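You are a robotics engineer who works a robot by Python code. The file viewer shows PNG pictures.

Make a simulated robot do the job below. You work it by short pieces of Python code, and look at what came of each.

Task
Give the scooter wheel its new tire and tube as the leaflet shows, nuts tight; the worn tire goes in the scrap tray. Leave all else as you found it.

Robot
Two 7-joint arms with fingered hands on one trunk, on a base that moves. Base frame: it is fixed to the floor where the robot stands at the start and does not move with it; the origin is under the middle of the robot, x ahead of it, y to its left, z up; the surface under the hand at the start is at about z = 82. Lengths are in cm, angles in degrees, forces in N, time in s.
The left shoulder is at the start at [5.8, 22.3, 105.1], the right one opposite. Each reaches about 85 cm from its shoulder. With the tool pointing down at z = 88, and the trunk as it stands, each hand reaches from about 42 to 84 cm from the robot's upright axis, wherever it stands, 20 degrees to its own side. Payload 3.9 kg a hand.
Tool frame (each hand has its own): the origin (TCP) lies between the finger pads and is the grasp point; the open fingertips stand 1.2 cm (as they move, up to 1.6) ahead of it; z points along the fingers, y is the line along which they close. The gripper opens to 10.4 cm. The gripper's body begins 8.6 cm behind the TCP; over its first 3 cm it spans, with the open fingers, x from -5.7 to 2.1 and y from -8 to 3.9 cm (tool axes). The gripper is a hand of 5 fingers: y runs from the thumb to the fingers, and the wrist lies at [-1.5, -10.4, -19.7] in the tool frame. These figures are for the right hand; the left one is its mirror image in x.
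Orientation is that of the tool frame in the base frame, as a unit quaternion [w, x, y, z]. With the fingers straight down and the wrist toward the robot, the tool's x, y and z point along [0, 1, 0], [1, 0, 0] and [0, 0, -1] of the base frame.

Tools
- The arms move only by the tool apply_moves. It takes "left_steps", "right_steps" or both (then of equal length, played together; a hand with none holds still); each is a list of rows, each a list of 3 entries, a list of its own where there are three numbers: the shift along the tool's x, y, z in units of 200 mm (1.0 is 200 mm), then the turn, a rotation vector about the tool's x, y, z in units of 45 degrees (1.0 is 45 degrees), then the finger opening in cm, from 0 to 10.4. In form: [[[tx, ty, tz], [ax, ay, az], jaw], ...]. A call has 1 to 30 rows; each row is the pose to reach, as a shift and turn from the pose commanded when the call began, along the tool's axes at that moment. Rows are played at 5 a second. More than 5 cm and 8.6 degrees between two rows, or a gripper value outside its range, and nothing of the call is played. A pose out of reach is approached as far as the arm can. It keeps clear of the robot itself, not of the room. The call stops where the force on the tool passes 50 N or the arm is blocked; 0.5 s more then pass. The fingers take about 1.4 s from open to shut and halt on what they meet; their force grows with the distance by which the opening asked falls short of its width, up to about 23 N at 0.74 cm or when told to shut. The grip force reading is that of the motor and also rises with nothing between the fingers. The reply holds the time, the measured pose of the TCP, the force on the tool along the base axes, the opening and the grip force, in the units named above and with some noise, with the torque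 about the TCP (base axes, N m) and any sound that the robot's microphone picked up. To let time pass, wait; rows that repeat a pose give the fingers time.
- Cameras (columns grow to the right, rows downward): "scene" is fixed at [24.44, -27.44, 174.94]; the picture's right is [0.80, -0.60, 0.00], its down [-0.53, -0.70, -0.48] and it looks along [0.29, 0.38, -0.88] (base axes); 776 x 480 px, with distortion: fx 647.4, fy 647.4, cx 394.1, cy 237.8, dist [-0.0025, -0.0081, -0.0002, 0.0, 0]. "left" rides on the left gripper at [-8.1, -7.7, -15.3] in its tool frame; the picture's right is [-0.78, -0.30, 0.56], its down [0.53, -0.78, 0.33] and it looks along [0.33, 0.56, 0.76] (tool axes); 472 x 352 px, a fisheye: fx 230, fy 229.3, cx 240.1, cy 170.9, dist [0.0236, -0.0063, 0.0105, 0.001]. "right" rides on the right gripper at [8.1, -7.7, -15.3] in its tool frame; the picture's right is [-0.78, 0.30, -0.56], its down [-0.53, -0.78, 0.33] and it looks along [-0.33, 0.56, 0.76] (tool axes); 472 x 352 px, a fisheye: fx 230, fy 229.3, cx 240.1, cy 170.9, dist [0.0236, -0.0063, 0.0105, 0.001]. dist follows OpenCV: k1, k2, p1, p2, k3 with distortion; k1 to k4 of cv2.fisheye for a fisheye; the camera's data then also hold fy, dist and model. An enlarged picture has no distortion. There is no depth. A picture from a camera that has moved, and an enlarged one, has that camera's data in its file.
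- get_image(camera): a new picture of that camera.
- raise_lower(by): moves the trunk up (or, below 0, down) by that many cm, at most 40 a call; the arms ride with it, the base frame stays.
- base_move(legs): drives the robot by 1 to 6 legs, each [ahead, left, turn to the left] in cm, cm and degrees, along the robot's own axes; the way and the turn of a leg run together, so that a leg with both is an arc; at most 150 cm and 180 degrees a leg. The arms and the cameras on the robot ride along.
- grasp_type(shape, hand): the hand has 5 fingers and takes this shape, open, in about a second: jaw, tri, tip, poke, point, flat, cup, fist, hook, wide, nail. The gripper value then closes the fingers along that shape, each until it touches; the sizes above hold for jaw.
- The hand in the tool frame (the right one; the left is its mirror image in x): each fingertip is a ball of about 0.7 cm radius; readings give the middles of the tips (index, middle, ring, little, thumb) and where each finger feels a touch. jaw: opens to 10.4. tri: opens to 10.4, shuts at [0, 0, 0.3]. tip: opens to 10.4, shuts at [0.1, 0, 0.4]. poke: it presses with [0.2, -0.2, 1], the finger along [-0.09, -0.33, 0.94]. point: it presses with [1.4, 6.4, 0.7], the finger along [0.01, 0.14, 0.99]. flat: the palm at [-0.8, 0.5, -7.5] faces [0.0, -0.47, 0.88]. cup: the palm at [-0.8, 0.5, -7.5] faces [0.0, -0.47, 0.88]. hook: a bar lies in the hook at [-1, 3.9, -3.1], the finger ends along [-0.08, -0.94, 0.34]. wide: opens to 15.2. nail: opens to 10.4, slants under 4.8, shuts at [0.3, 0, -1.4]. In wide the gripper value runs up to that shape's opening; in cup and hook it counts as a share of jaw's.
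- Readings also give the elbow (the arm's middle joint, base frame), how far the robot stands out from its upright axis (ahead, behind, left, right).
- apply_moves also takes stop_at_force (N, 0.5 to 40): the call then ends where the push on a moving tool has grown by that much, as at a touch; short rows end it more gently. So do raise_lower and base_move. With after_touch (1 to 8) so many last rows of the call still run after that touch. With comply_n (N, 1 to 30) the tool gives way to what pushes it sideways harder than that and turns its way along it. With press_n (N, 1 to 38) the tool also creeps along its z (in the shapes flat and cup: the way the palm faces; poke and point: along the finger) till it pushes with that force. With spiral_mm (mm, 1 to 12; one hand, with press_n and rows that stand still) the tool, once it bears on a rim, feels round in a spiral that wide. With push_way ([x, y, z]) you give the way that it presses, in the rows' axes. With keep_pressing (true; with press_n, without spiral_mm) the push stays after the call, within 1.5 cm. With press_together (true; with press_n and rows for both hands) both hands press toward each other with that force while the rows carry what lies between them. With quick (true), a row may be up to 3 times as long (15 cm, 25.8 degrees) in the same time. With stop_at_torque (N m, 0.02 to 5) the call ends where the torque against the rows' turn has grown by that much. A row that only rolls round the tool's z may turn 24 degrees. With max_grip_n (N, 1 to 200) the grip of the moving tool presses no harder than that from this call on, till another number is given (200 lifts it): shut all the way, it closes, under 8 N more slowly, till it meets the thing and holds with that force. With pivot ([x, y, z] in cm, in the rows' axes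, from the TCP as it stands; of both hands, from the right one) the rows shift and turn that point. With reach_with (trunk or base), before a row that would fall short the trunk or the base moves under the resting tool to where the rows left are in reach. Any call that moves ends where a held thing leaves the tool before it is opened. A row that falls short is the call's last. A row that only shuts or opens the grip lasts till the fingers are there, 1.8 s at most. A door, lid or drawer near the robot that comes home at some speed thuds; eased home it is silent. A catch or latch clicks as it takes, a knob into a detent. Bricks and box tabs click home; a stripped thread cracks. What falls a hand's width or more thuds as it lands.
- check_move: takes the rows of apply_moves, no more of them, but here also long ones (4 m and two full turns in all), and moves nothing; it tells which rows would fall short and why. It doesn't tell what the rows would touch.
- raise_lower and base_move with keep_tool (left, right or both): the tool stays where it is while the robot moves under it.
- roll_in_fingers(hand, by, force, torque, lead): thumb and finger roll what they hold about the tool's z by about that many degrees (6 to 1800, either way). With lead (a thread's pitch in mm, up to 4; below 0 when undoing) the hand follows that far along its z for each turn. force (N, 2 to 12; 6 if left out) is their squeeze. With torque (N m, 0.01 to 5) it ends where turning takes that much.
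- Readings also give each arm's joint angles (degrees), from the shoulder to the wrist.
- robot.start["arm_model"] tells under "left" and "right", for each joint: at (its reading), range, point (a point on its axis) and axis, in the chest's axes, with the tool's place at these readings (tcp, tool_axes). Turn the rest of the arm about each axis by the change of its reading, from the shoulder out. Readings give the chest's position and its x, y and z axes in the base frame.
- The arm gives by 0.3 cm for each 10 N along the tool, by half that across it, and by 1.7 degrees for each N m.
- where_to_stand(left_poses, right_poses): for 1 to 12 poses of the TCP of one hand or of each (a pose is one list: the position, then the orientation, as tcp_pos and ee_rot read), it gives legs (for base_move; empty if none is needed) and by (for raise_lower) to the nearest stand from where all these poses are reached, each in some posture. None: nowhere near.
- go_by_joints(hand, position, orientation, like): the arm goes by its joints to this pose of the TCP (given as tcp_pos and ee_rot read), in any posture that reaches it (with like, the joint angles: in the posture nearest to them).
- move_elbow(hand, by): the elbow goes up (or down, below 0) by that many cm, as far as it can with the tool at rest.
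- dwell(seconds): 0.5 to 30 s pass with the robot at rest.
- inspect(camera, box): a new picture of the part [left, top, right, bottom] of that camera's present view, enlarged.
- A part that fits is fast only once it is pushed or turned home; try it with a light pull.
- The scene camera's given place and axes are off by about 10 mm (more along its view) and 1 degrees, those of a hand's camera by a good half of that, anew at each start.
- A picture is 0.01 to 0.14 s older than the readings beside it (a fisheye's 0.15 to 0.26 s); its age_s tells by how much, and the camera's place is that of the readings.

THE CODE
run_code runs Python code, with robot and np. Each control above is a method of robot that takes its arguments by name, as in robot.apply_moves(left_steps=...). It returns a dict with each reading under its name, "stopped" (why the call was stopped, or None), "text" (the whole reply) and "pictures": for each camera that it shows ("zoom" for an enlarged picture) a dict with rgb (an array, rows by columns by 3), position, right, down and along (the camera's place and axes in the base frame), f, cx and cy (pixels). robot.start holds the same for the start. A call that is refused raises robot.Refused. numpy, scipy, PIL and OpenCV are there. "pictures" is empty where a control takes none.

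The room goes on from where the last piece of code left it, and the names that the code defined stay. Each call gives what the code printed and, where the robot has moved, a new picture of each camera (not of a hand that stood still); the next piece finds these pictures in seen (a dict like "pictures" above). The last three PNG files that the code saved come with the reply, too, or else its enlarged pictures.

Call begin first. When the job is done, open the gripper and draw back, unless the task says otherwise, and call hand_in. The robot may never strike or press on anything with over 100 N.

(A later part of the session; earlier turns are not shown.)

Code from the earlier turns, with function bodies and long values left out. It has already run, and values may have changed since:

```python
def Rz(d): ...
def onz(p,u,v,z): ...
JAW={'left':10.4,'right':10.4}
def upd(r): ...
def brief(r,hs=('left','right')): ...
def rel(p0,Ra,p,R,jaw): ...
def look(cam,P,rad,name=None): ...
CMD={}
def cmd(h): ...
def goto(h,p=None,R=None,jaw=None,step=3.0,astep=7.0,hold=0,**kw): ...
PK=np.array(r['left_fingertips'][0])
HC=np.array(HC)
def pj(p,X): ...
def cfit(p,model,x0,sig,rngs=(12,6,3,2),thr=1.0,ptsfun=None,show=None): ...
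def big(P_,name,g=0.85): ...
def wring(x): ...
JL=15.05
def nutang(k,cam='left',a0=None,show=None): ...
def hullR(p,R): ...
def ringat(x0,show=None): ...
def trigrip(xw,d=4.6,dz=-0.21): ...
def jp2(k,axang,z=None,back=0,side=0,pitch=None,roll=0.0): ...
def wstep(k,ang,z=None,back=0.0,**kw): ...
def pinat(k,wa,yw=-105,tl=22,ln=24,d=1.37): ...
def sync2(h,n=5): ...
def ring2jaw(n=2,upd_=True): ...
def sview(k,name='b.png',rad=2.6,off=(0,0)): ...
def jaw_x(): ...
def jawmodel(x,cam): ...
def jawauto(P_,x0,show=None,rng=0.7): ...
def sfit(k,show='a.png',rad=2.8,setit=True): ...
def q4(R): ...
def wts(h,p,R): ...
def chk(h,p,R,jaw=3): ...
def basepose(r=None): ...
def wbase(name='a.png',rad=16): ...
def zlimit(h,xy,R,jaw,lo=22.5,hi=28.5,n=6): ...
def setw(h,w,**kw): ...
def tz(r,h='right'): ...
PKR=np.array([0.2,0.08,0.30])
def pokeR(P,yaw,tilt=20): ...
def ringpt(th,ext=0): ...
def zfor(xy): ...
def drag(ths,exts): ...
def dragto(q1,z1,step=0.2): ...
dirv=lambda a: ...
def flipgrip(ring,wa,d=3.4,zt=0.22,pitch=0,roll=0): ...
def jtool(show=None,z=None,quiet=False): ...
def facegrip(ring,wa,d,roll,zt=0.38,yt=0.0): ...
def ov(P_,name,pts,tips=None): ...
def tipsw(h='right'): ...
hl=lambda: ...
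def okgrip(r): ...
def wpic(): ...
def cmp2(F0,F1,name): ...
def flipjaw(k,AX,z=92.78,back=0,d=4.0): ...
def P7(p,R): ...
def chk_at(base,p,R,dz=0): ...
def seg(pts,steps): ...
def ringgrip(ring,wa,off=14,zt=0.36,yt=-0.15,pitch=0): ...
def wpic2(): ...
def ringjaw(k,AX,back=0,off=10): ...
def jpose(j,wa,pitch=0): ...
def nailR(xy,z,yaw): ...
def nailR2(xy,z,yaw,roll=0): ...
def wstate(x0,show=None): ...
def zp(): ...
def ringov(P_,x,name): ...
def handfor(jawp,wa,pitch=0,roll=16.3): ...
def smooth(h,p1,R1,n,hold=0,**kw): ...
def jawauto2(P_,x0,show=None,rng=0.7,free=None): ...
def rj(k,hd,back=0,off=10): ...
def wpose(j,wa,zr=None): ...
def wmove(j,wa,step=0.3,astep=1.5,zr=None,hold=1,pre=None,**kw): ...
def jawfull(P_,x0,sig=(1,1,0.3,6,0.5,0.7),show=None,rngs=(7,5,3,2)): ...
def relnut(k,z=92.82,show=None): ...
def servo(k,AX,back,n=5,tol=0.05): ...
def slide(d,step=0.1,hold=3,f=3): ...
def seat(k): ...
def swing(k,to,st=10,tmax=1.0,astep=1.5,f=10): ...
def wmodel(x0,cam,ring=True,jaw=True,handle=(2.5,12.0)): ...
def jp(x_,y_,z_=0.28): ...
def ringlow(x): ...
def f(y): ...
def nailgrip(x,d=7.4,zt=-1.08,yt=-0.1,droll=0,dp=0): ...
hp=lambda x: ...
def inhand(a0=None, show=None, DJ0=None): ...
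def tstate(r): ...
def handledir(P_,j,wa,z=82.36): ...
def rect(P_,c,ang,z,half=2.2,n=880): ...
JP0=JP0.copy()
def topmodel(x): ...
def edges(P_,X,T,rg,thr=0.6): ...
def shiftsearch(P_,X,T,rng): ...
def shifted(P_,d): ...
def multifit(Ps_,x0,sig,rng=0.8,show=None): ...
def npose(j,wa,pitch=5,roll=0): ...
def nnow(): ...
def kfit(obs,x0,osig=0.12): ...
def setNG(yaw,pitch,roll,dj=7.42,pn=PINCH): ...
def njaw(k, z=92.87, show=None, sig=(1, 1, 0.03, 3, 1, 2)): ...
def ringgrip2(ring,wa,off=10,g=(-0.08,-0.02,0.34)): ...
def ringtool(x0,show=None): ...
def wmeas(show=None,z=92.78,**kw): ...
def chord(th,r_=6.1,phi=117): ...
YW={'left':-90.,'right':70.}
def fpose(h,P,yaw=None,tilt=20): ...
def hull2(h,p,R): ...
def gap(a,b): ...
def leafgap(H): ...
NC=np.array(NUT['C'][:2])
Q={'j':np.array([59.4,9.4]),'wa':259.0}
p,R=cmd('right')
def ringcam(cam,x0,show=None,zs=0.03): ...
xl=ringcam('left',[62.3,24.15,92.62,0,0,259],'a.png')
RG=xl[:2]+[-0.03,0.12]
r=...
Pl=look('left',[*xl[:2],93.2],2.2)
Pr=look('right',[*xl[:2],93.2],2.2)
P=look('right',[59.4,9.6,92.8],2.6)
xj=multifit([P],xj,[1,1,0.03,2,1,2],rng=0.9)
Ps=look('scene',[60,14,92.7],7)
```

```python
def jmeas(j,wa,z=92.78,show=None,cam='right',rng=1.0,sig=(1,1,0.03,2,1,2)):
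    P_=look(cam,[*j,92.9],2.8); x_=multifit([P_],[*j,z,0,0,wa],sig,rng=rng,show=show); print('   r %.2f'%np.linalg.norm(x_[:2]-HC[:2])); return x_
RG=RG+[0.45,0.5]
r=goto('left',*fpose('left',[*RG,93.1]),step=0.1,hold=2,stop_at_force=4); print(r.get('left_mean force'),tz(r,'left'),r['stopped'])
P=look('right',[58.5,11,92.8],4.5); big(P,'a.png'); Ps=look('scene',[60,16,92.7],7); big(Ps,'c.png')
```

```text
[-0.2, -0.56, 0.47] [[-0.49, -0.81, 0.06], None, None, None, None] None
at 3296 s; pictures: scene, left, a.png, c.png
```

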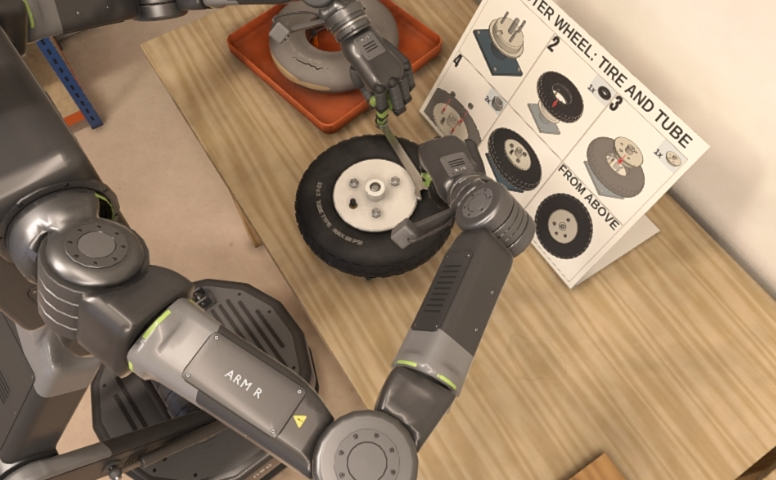

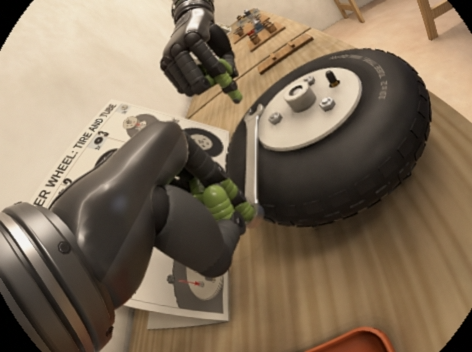

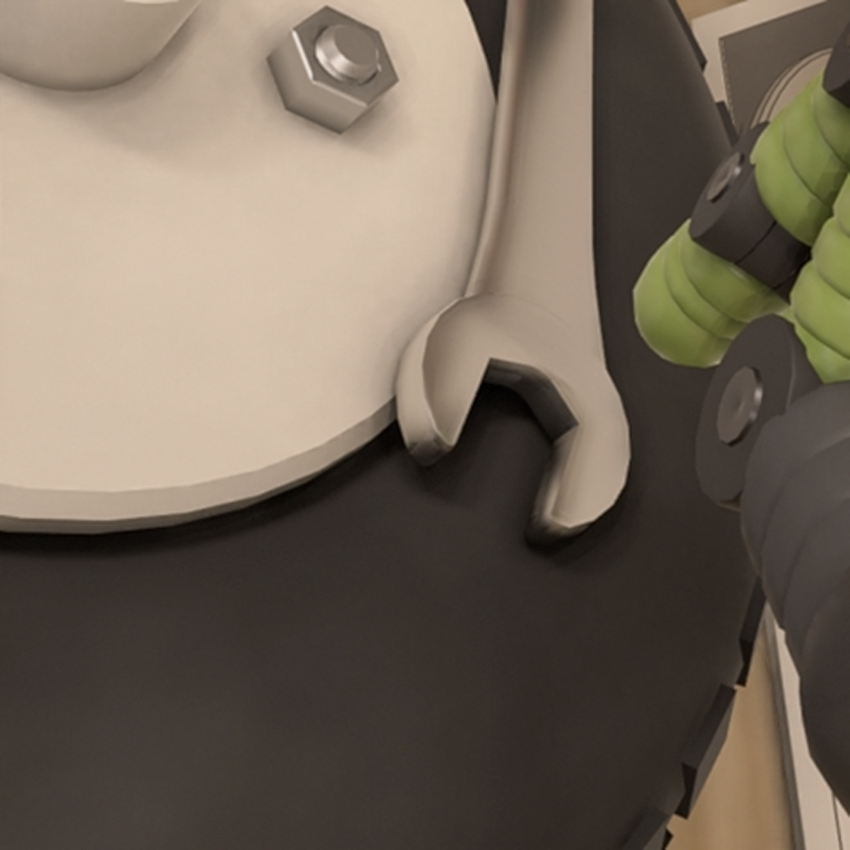

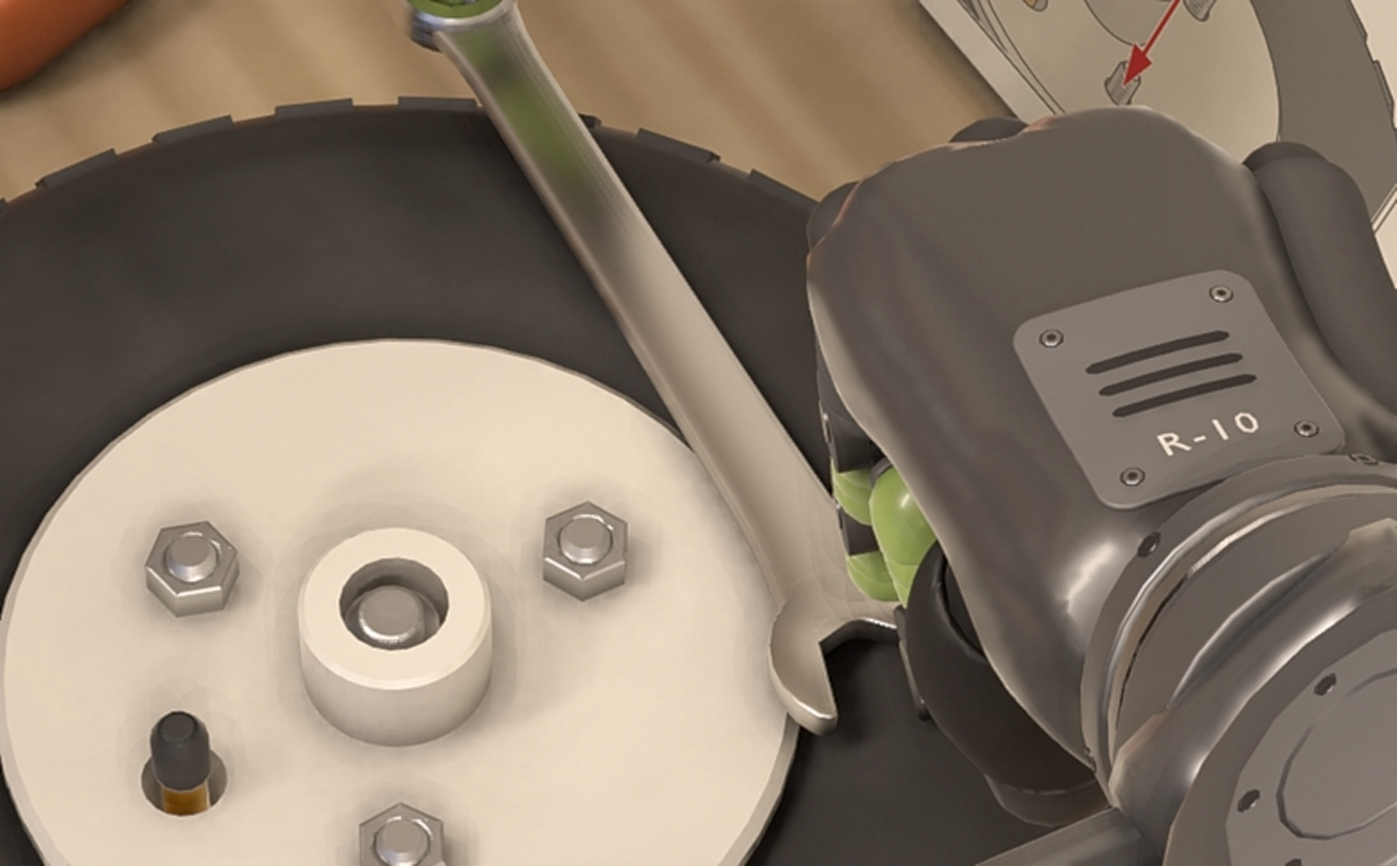

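```python
RG=RG+[0.45,0.9]
r=goto('left',*fpose('left',[*RG,93.1]),step=0.1,hold=2,stop_at_force=4); print(r.get('left_mean force'),tz(r,'left'),r['stopped'])
xj=jmeas([58.2,11.6],251,show='a.png',rng=1.2); print(RG,np.degrees(np.arctan2(*(xj[:2]-RG)[::-1]))%360,np.linalg.norm(xj[:2]-RG))
Ps=look('scene',[60,16,92.7],7); big(Ps,'c.png')
```

```text
[0.15, 0.96, 0.38] [[-0.2, -0.17, 0.45], None, None, None, None] None
multi [ 58.95  11.8   92.89   0.81  -0.08 250.07] ['e 0.45 n 46']
   r 6.56
[63.093 25.813] 253.5266096444914 14.60797688023118
at 3299 s; pictures: scene, left, a.png, c.png
```

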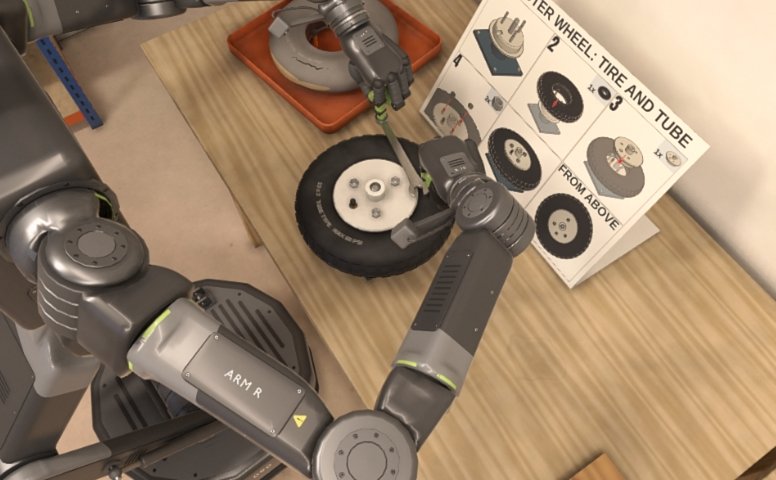

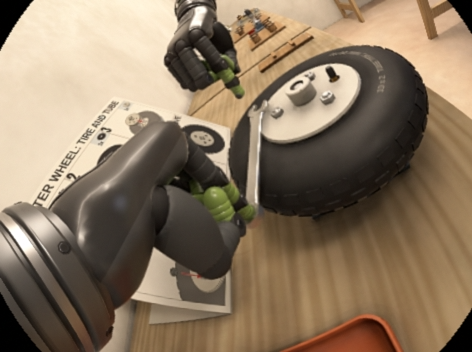

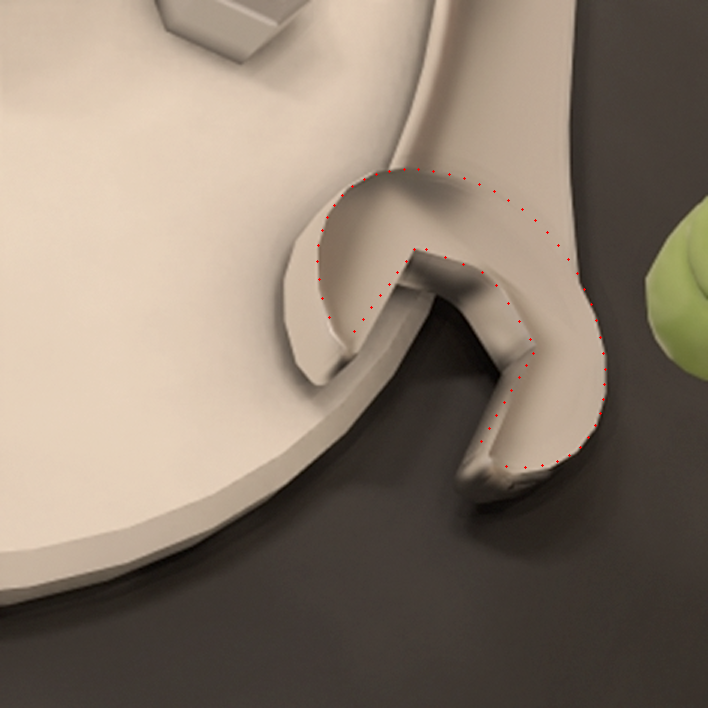

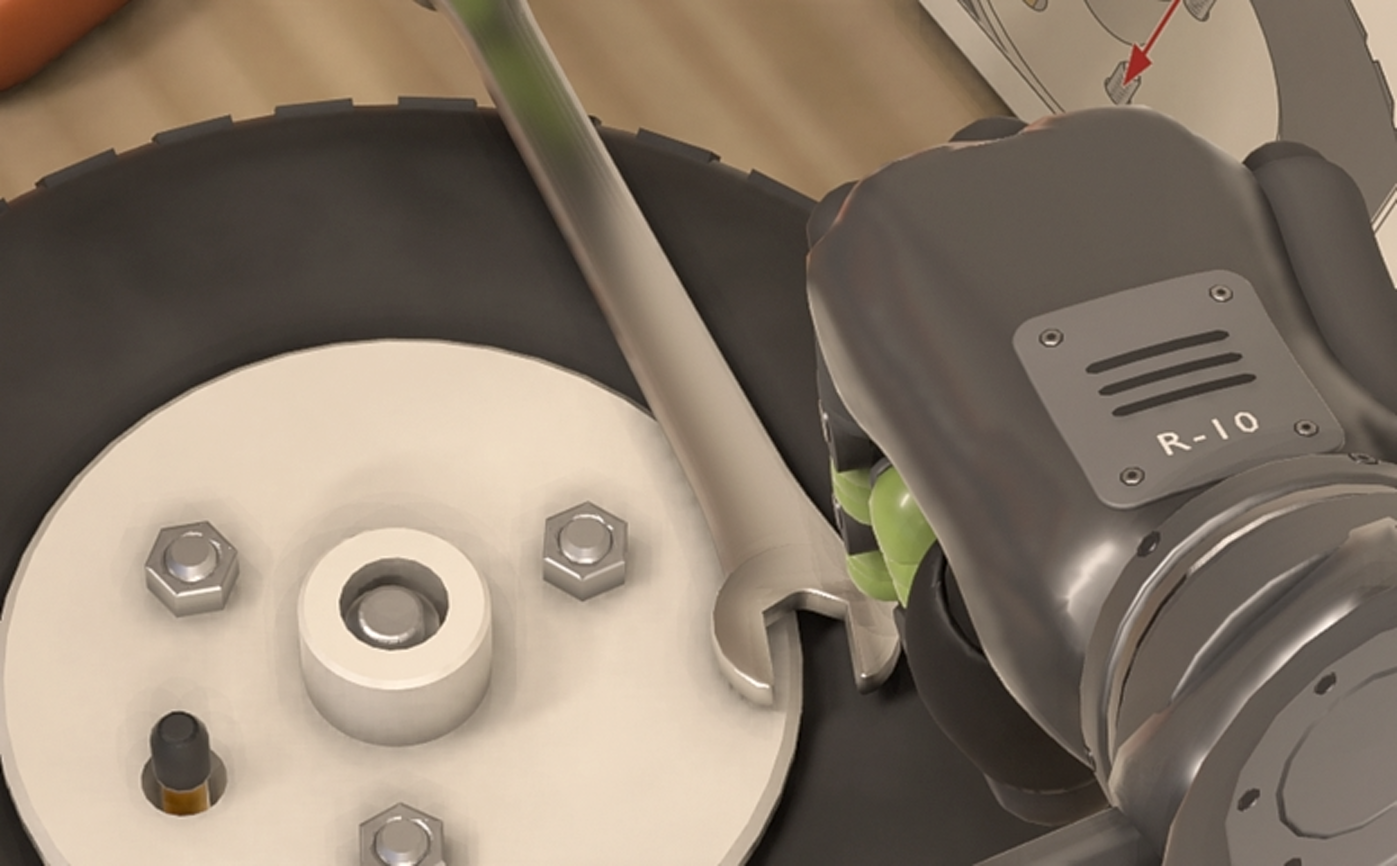

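```python
ZR=93.2
r=goto('left',*fpose('left',[*RG,ZR]),step=0.1,hold=2)
xj=jmeas(xj[:2],252); sync2('right')
wa=np.degrees(np.arctan2(*(xj[:2]-RG)[::-1]))%360
PN=xj[:2]-1.35*dirv(wa)+0.35*dirv(wa-90); print(PN,np.linalg.norm(PN-HC[:2]))
r=goto('right',*fpose('right',[*PN,94.6]),step=0.5,hold=1); r=goto('right',*fpose('right',[*PN,94.0]),step=0.15,hold=2,stop_at_force=3)
ZP=94.0
for i in range(9):
    ZP-=0.07; r=goto('right',*fpose('right',[*PN,ZP]),hold=4,stop_at_force=5); F=r.get('right_mean force'); print(round(ZP,2),F,tz(r),r['left_wrist_force'],r['stopped'])
    if r['stopped'] or F[2]>2.0: break
P=look('right',[*PN,93],3.5); big(P,'a.png'); P=look('left',[*PN,93],3.5); big(P,'b.png')
```

```text
multi [ 58.51  11.37  92.75  -0.55  -3.01 252.62] ['e 0.71 n 52']
   r 6.48
[58.586 12.763] 5.731677229177191
93.93 [0.24, 0.14, -0.2] None [0.1, 0.2, 0.6] None
93.86 [-0.07, 0.03, 0.03] None [-0.1, 0.9, 0.4] None
93.79 [0.02, 0.12, -0.15] None [-0.1, 1.1, -0.4] None
93.72 [0.05, -0.22, -0.23] None [0.4, 0.7, -0.3] None
93.65 [0.38, -0.16, -0.13] None [-0.6, 0.8, 0.2] None
93.58 [0.02, 0.05, 0.48] None [0.1, 0.4, 0.2] None
93.51 [0.12, -0.18, 0.44] [[0.16, -0.06, 0.86], None, None, None, None] [-1.1, -0.8, 0.0] None
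93.44 [-0.09, 0.28, 1.1] [[0.16, -0.27, 0.77], None, None, None, None] [-0.8, 0.0, 0.7] None
93.37 [-0.13, 0.28, 2.32] [[0.17, 0.09, 0.91], None, None, None, None] [-0.4, 0.1, 0.0] None
at 3315 s; pictures: scene, right, a.png, b.png
```

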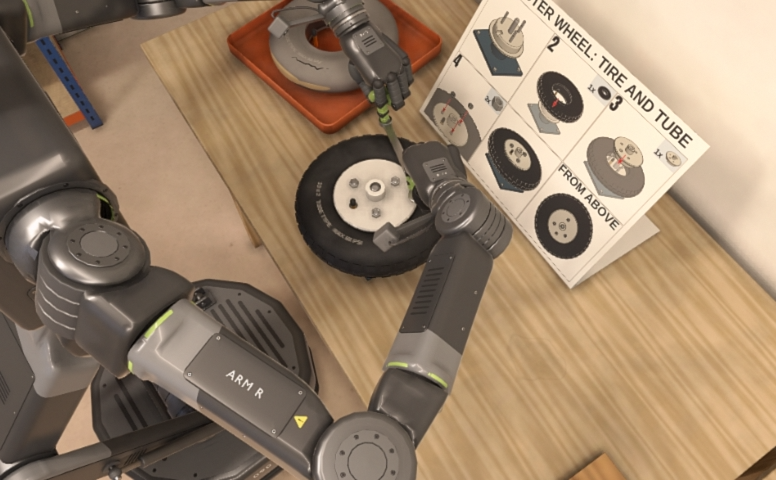

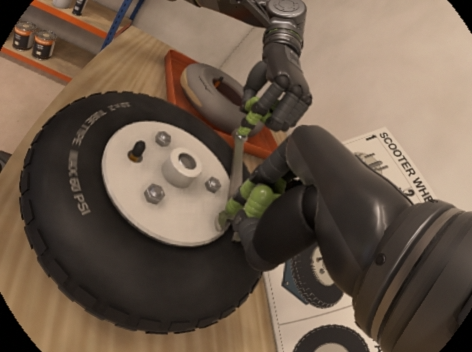

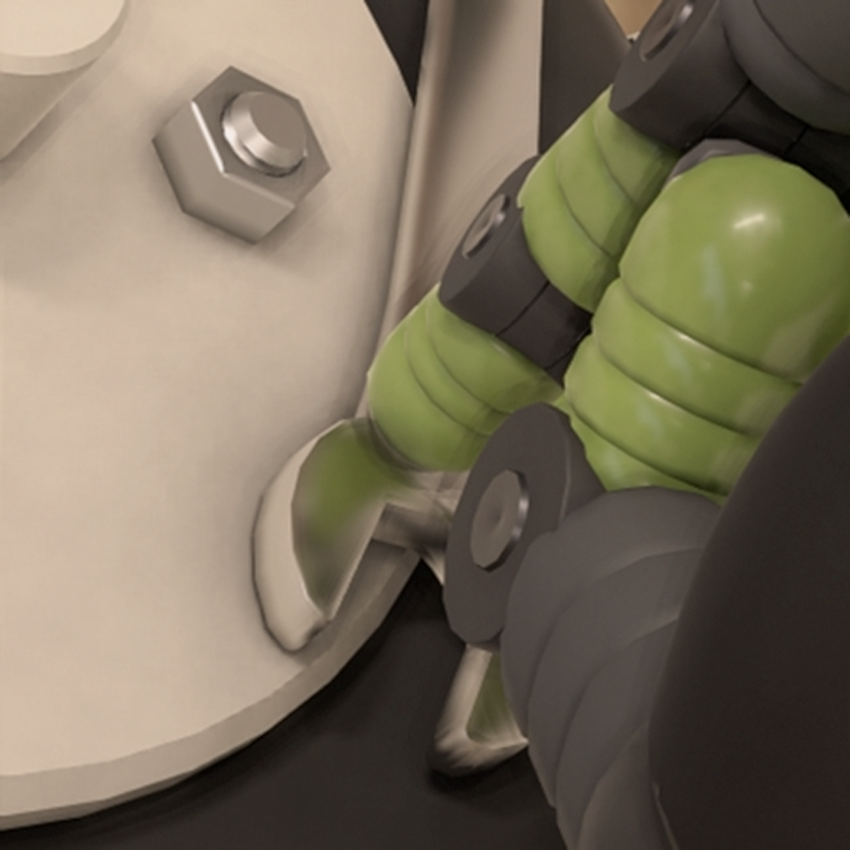

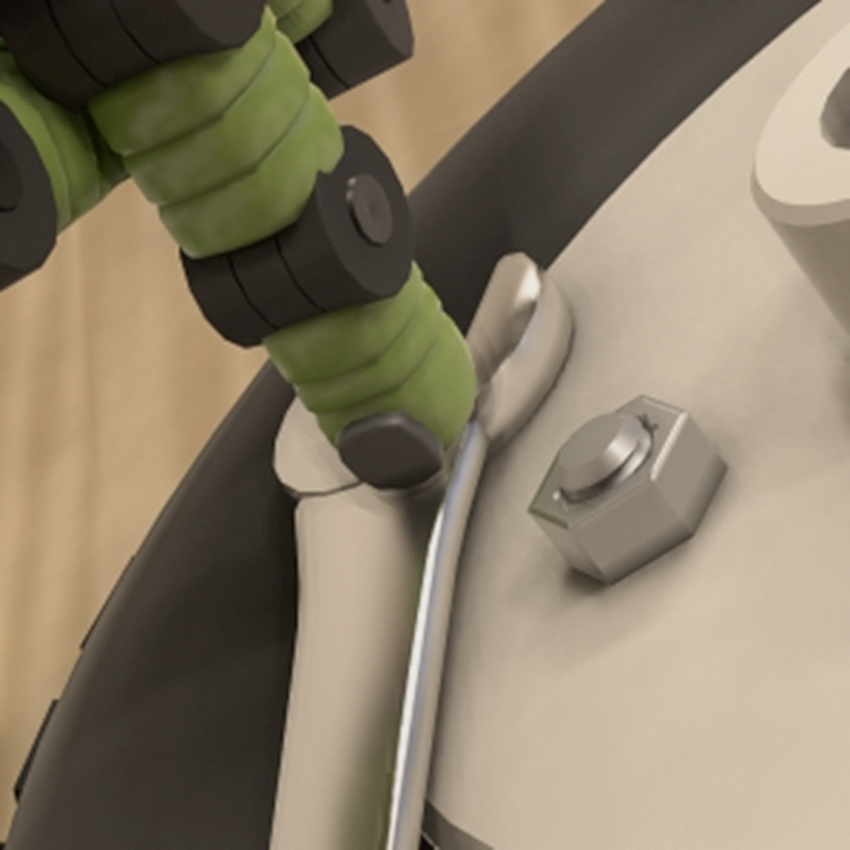

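```python
from scipy.optimize import linprog
def ground(X):
    r_=np.linalg.norm(X[:,:2]-HC[:2],axis=1); t=np.where(np.abs(r_-8.8)<3.85,92.35-3.9+np.sqrt(np.maximum(3.9**2-(r_-8.8)**2,0)),80)
    rim=np.where(r_<6.2,92.48,np.where(r_<6.42,92.48-(r_-6.2)*0.8,0)); return np.maximum(t,rim)
_hs=np.arange(1.6,14.1,0.25); _hw=np.interp(_hs,[1.5,4,7,13,14],[0.85,0.55,0.45,0.45,0.55])
UND=np.vstack([np.c_[(JP0[:,:2]@Rz(-15)[:2,:2].T),np.full(len(JP0),-0.28)]]+[np.c_[-_hs,s_*_hw,np.full(len(_hs),-0.2)] for s_ in (-1,0,1)])
def rest(j,wa,po=(-1.35,0),Fp=3.0):
    X=UND[:,:2]@Rz(wa)[:2,:2].T+j; g=ground(X)-UND[:,2]
    cl=(Fp*np.array(po)+0.8*np.array([-7.5,0]))/(Fp+0.8)
    s=linprog([1,cl[0],cl[1]],A_ub=-np.c_[np.ones(len(X)),UND[:,:2]],b_ub=-g,bounds=[(90,95),(-.2,.2),(-.15,.15)]).x
    return s[0],s[0]-JL*s[1],s[0]+po[0]*s[1]+po[1]*s[2],np.degrees(s[2])
Q.update(j=xj[:2].copy(),wa=wa,ringh='left',pinh='right')
Q['po']=Rz(-wa)[:2,:2]@(PN-Q['j']); Q['ro']=Rz(-wa)[:2,:2]@(RG-Q['j']); print(Q)
WP=[(Q['j'],wa),((58.9,12.8),253),((59.5,14.4),255),((59.65,15.8),257),((59.2,17.6),262),((57.5,19.7),272),((54.8,21.0),282),((51.9,21.2),288.2),(NC,288.2),(NC,260),(NC,230),(NC,200),(NC,189)]
for j,w_ in WP: print(np.round(j,2),round(w_),'r %.2f'%np.linalg.norm(np.array(j)-HC[:2]),np.round(rest(np.array(j),w_,Q['po']),2))
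```

```text
{'j': array([58.512, 11.371]), 'wa': np.float64(252.39928816655072), 'ringh': 'left', 'pinh': 'right', 'po': array([-1.35, -0.35]), 'ro': array([-15.151,   0.   ])}
[58.51 11.37] 252 r 6.48 [92.79 92.48 92.76  0.26]
[58.9 12.8] 253 r 5.99 [92.81 92.35 92.76  0.2 ]
[59.5 14.4] 255 r 6.01 [92.82 92.21 92.77  0.51]
[59.65 15.8 ] 257 r 6.04 [92.81 92.06 92.76 -2.66]
[59.2 17.6] 262 r 5.93 [92.8  91.96 92.74 -2.55]
[57.5 19.7] 272 r 5.65 [92.82 91.82 92.74 -1.99]
[54.8 21. ] 282 r 5.52 [92.81 91.73 92.72 -1.15]
[51.9 21.2] 288 r 5.85 [92.78 91.64 92.68  0.12]
[52.04 18.87] 288 r 3.62 [92.85 92.02 92.77  0.69]
[52.04 18.87] 260 r 3.62 [92.84 92.07 92.77  0.86]
[52.04 18.87] 230 r 3.62 [92.83 92.21 92.77  1.05]
[52.04 18.87] 200 r 3.62 [92.8  92.47 92.76  0.53]
[52.04 18.87] 189 r 3.62 [92.79 92.52 92.76  0.44]
at 3315 s; pictures: none, as the robot has not moved
```

```python
Q.update(dzr=0.66,dzp=0.57)
def both(items,**kw):
    # items: list of {'left':(p,R),'right':(p,R)}
    r=None
    for i in range(0,len(items),30):
        ch=items[i:i+30]; a={}
        for h in ('left','right'):
            p0,Ra=cmd(h); a[h+'_steps']=[rel(p0,Ra,*q[h],0.0) for q in ch]
        r=upd(robot.apply_moves(**a,**kw))
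        for h in ('left','right'): CMD[h]=(np.array(ch[-1][h][0],float),ch[-1][h][1])
        if 'short' in r['text']: print('SHORT',[l for l in r['text'].split('\n') if 'short' in l])
        if r['stopped'] or 'short' in r['text']:
            print('STOPPED',r['stopped']); sync2('left',3); sync2('right',3); break
    return r
def qposes(j,wa):
    R2=Rz(wa)[:2,:2]; _,zr,zp,_=rest(j,wa,Q['po'])
    return {Q['ringh']:fpose(Q['ringh'],[*(j+R2@Q['ro']),zr+Q['dzr']]),Q['pinh']:fpose(Q['pinh'],[*(j+R2@Q['po']),zp+Q['dzp']])}
def tipat(h): p_,R_=cmd(h); return p_+R_@(PKR if h=='right' else np.array(PK))
def qrep(r):
    for role in ('ringh','pinh'):
        h=Q[role]; print('  ',role,h,np.round(tipat(h),2),'F',r.get(h+'_mean force',r[h+'_wrist_force']),'touch',(tz(r,h) or [None])[0])
def qmove(wps,step=0.3,astep=1.5,hold=3,**kw):
    it=[]; j0,w0=Q['j'],Q['wa']
    for j,wa in wps:
        j=np.array(j,float); n=int(max(1,np.ceil(np.linalg.norm(j-j0)/step),np.ceil(abs(wa-w0)/astep)))
        it+=[qposes(j0+(j-j0)*(i+1)/n,w0+(wa-w0)*(i+1)/n) for i in range(n)]; j0,w0=j,wa
    r=both(it+[it[-1]]*hold,**kw)
    if not r['stopped']: Q.update(j=j0,wa=w0)
    qrep(r); return r
r=qmove([((58.75,12.4),253),((59.4,14.2),255)],step=0.2,stop_at_force=7)
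P=look('right',[*Q['j'],93],3.2); ov(P,'a.png',topmodel(np.r_[Q['j'],92.8,0,0,Q['wa']])[0])
P=look('left',[*Q['j'],93],3.2); ov(P,'b.png',topmodel(np.r_[Q['j'],92.8,0,0,Q['wa']])[0])
P=look('left',tipat('left'),2.2); big(P,'c.png')
```

```text
ringh left [63.32 28.83 92.89] F [-0.54, -1.95, 0.85] touch [-0.16, -0.07, 0.19]
   pinh right [59.41 15.59 93.34] F [-0.28, -0.49, 3.25] touch [0.22, 0.03, 0.86]
at 3319 s; pictures: scene, right, left, a.png, b.png, c.png
```

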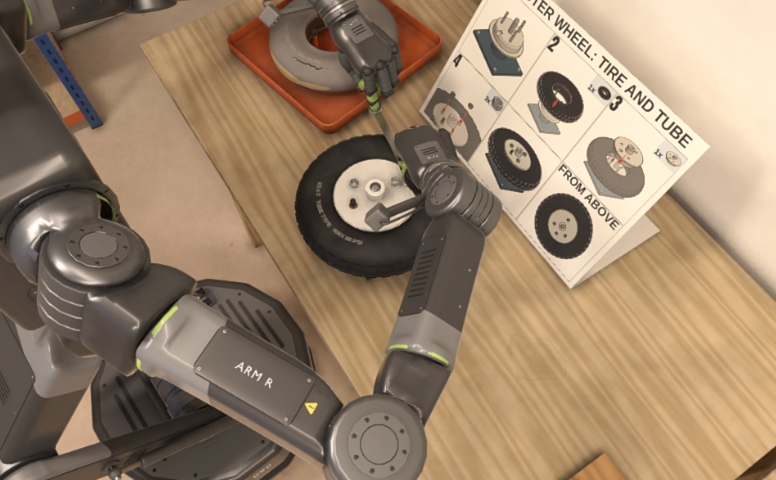

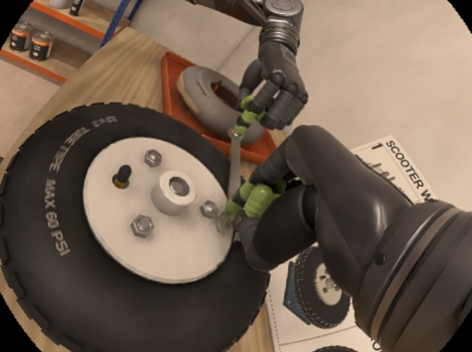

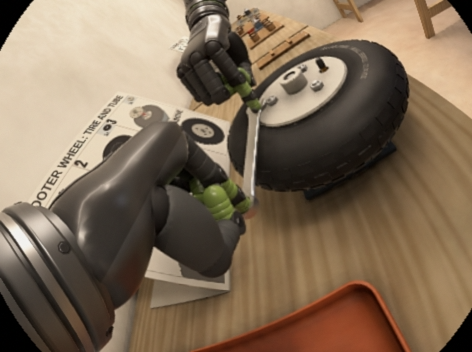

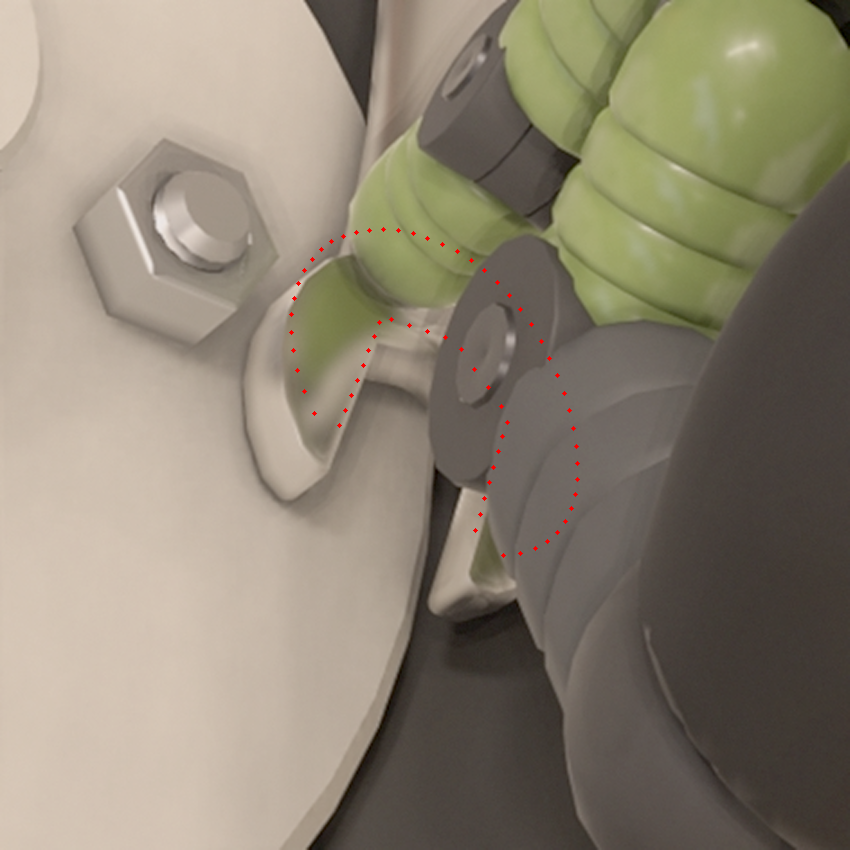

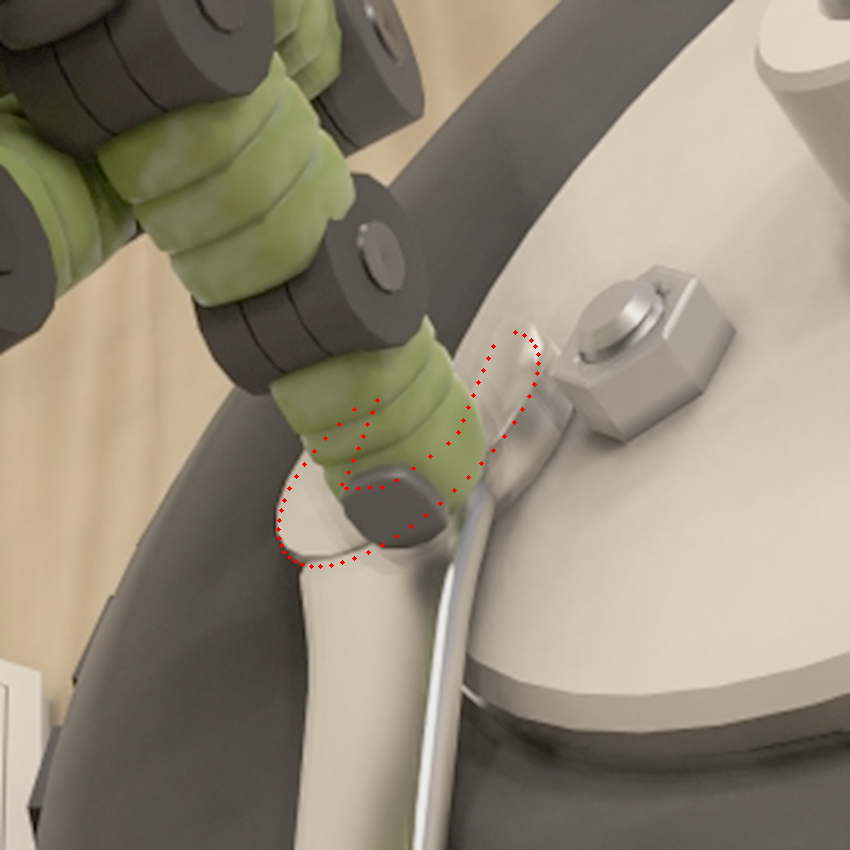

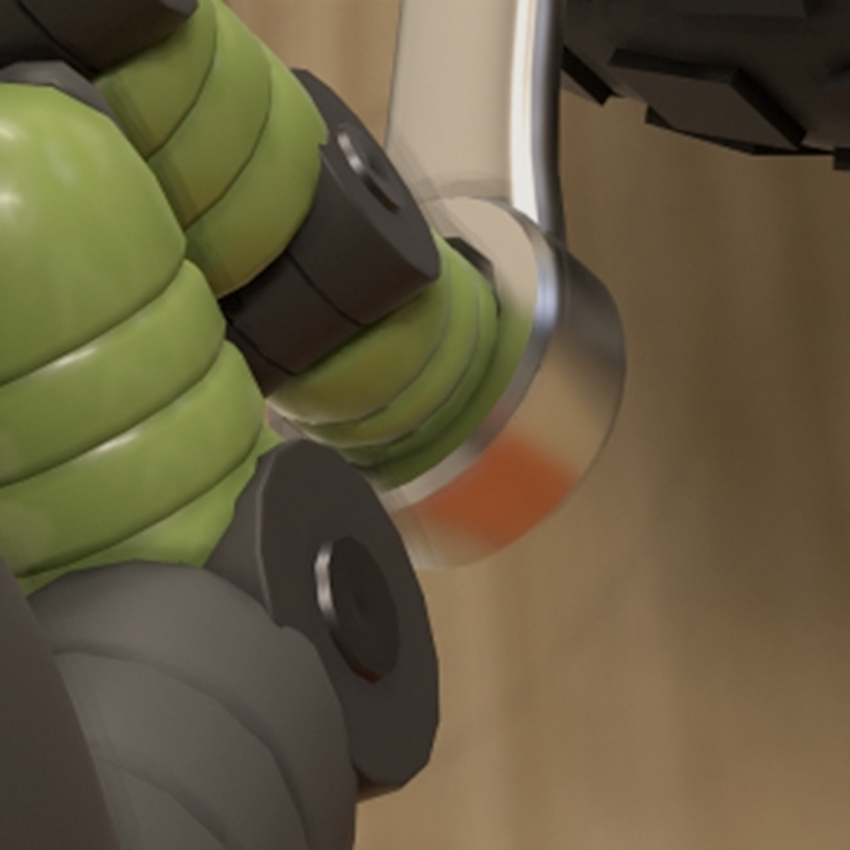

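```python
def qadapt(r):
    Fr=r.get(Q['ringh']+'_mean force'); Fp=r.get(Q['pinh']+'_mean force')
    if Fr:
        if Fr[2]>0.55: Q['dzr']+=0.12
        elif Fr[2]<-0.35: Q['dzr']-=0.1
    if Fp:
        if Fp[2]>4.5: Q['dzp']+=0.05
        elif Fp[2]<2.0: Q['dzp']-=0.05
    print('     dzr %.2f dzp %.2f'%(Q['dzr'],Q['dzp']))
def qpics(rad=3.2):
    P=look(Q['pinh'],[*Q['j'],93],rad); ov(P,'a.png',topmodel(np.r_[Q['j'],92.8,0,0,Q['wa']])[0])
    P=look(Q['ringh'],[*Q['j'],93],rad); ov(P,'b.png',topmodel(np.r_[Q['j'],92.8,0,0,Q['wa']])[0])
    P=look(Q['ringh'],tipat(Q['ringh']),2.2); big(P,'c.png')
Q['dzr']=0.82
for wp in [((59.7,15.6),257),((59.4,17.3),262),((58.4,18.7),267)]:
    r=qmove([wp],step=0.2,stop_at_force=7)
    if r['stopped']: break
    qadapt(r)
qpics()
```

```text
ringh left [63.11 30.36 92.89] F [-0.43, -1.58, 0.42] touch [-0.15, -0.14, 0.22]
   pinh right [59.66 16.99 93.33] F [-0.35, -0.14, 3.53] touch [0.13, 0.28, 1.01]
     dzr 0.82 dzp 0.57
   ringh left [61.51 32.3  92.79] F [-0.28, -2.02, 0.24] touch [-0.31, -0.01, 0.25]
   pinh right [59.24 18.69 93.31] F [0.55, 0.35, 3.47] touch [0.14, -0.13, 0.76]
     dzr 0.82 dzp 0.57
   ringh left [59.19 33.83 92.69] F [-0.27, 0.1, -0.01] touch None
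   pinh right [58.12 20.07 93.32] F [0.15, 0.1, -0.02] touch None
     dzr 0.82 dzp 0.52
at 3327 s; pictures: scene, right, left, a.png, b.png, c.png
```

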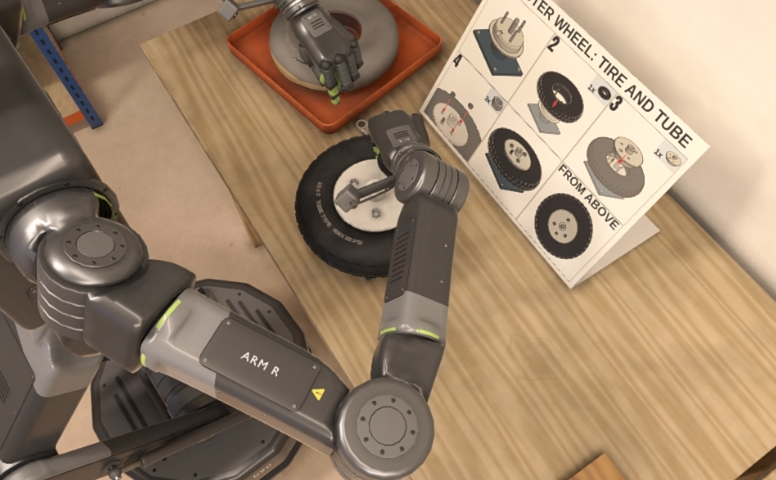

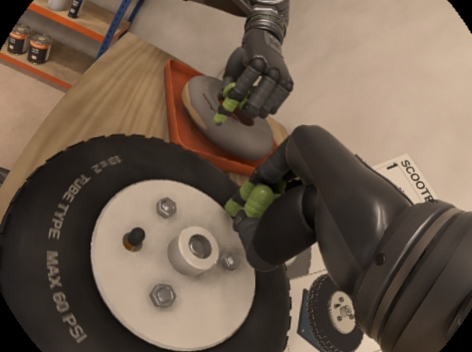

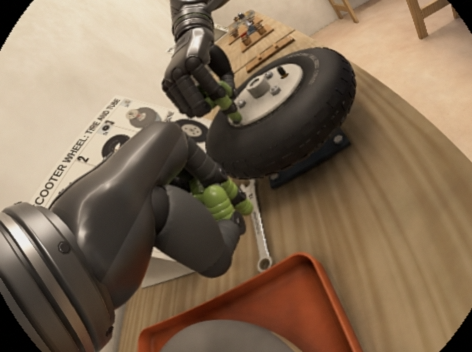

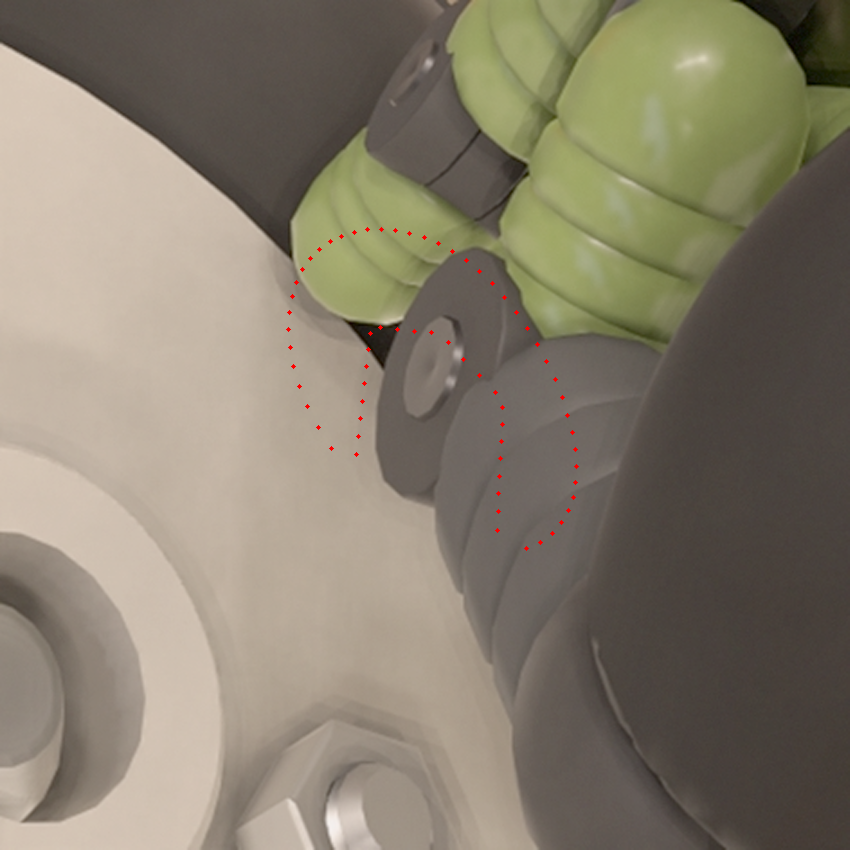

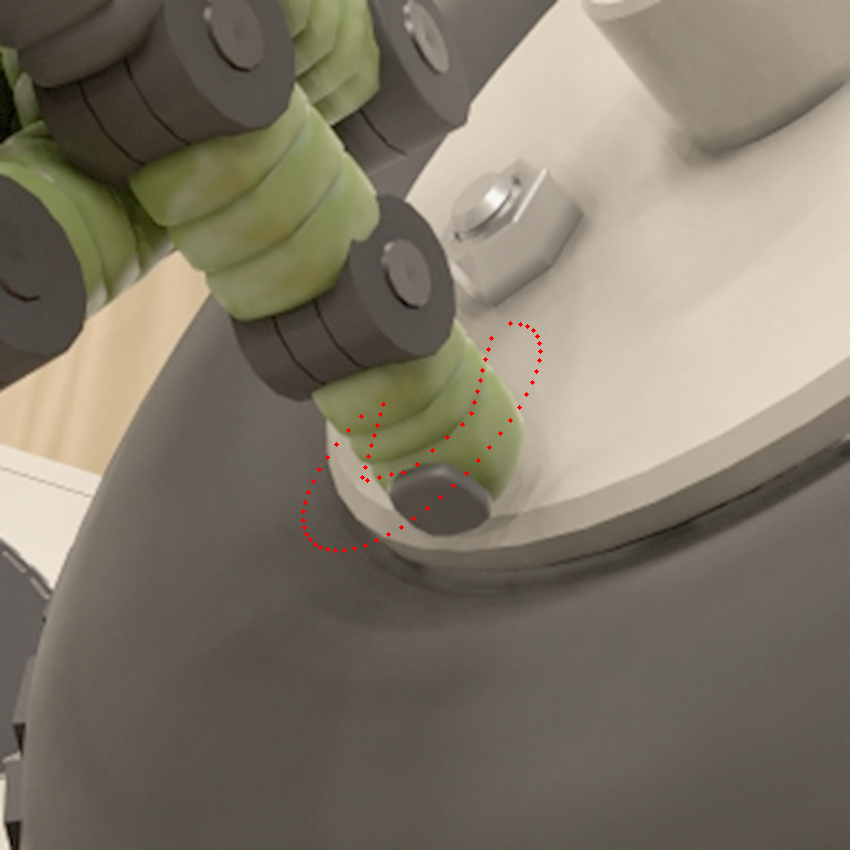

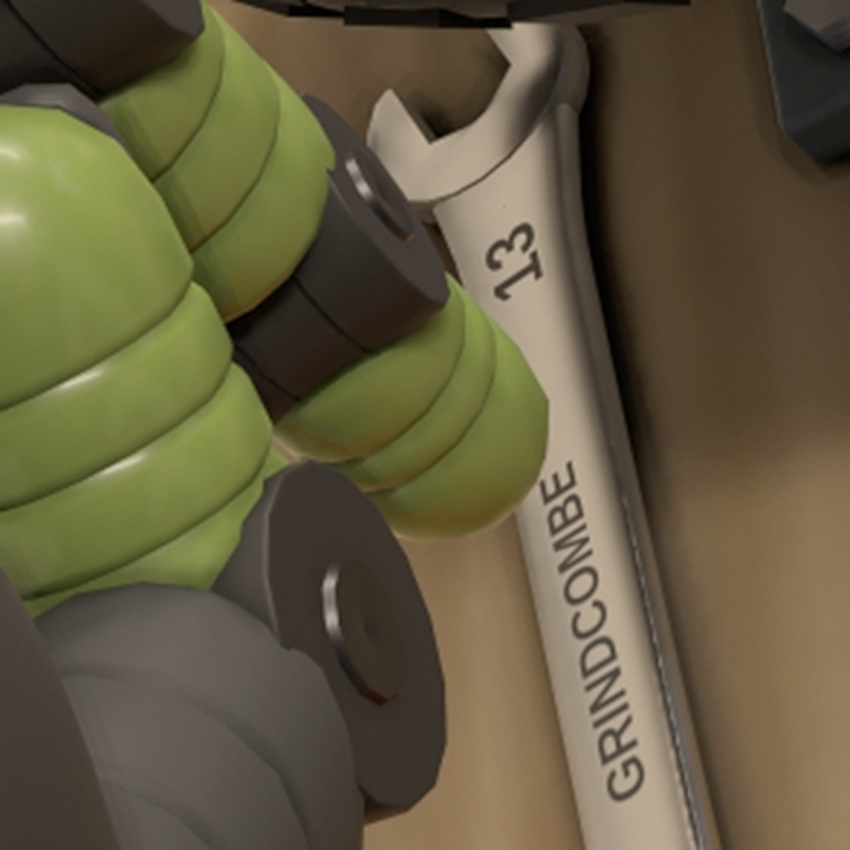

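```python
FL=1
p,R=cmd('right'); r=goto('right',p+[0,-1,5],R,step=1); r=goto('right',p+[-4,-14,8],R,step=2.5)
p,R=cmd('left'); r=goto('left',p+[1,0,2.5],R,step=1,hold=1)
Pl=look('left',[63,24,82.3],10); big(Pl,'a.png')
Ps=look('scene',[63,24,82.3],11); big(Ps,'b.png')
for k in 'ABC': nutang(k,'right')
```

```text
nut A angle 49.5 shift [-0.17 -0.2 ] e 1.02 35 score 90
nut B angle 56.0 shift [-0.15 -0.21] e 0.19 34 score 90
nut C angle 33.2 shift [-0.12 -0.23] e 0.97 36 score 90
at 3332 s; pictures: scene, right, left, a.png, b.png
```

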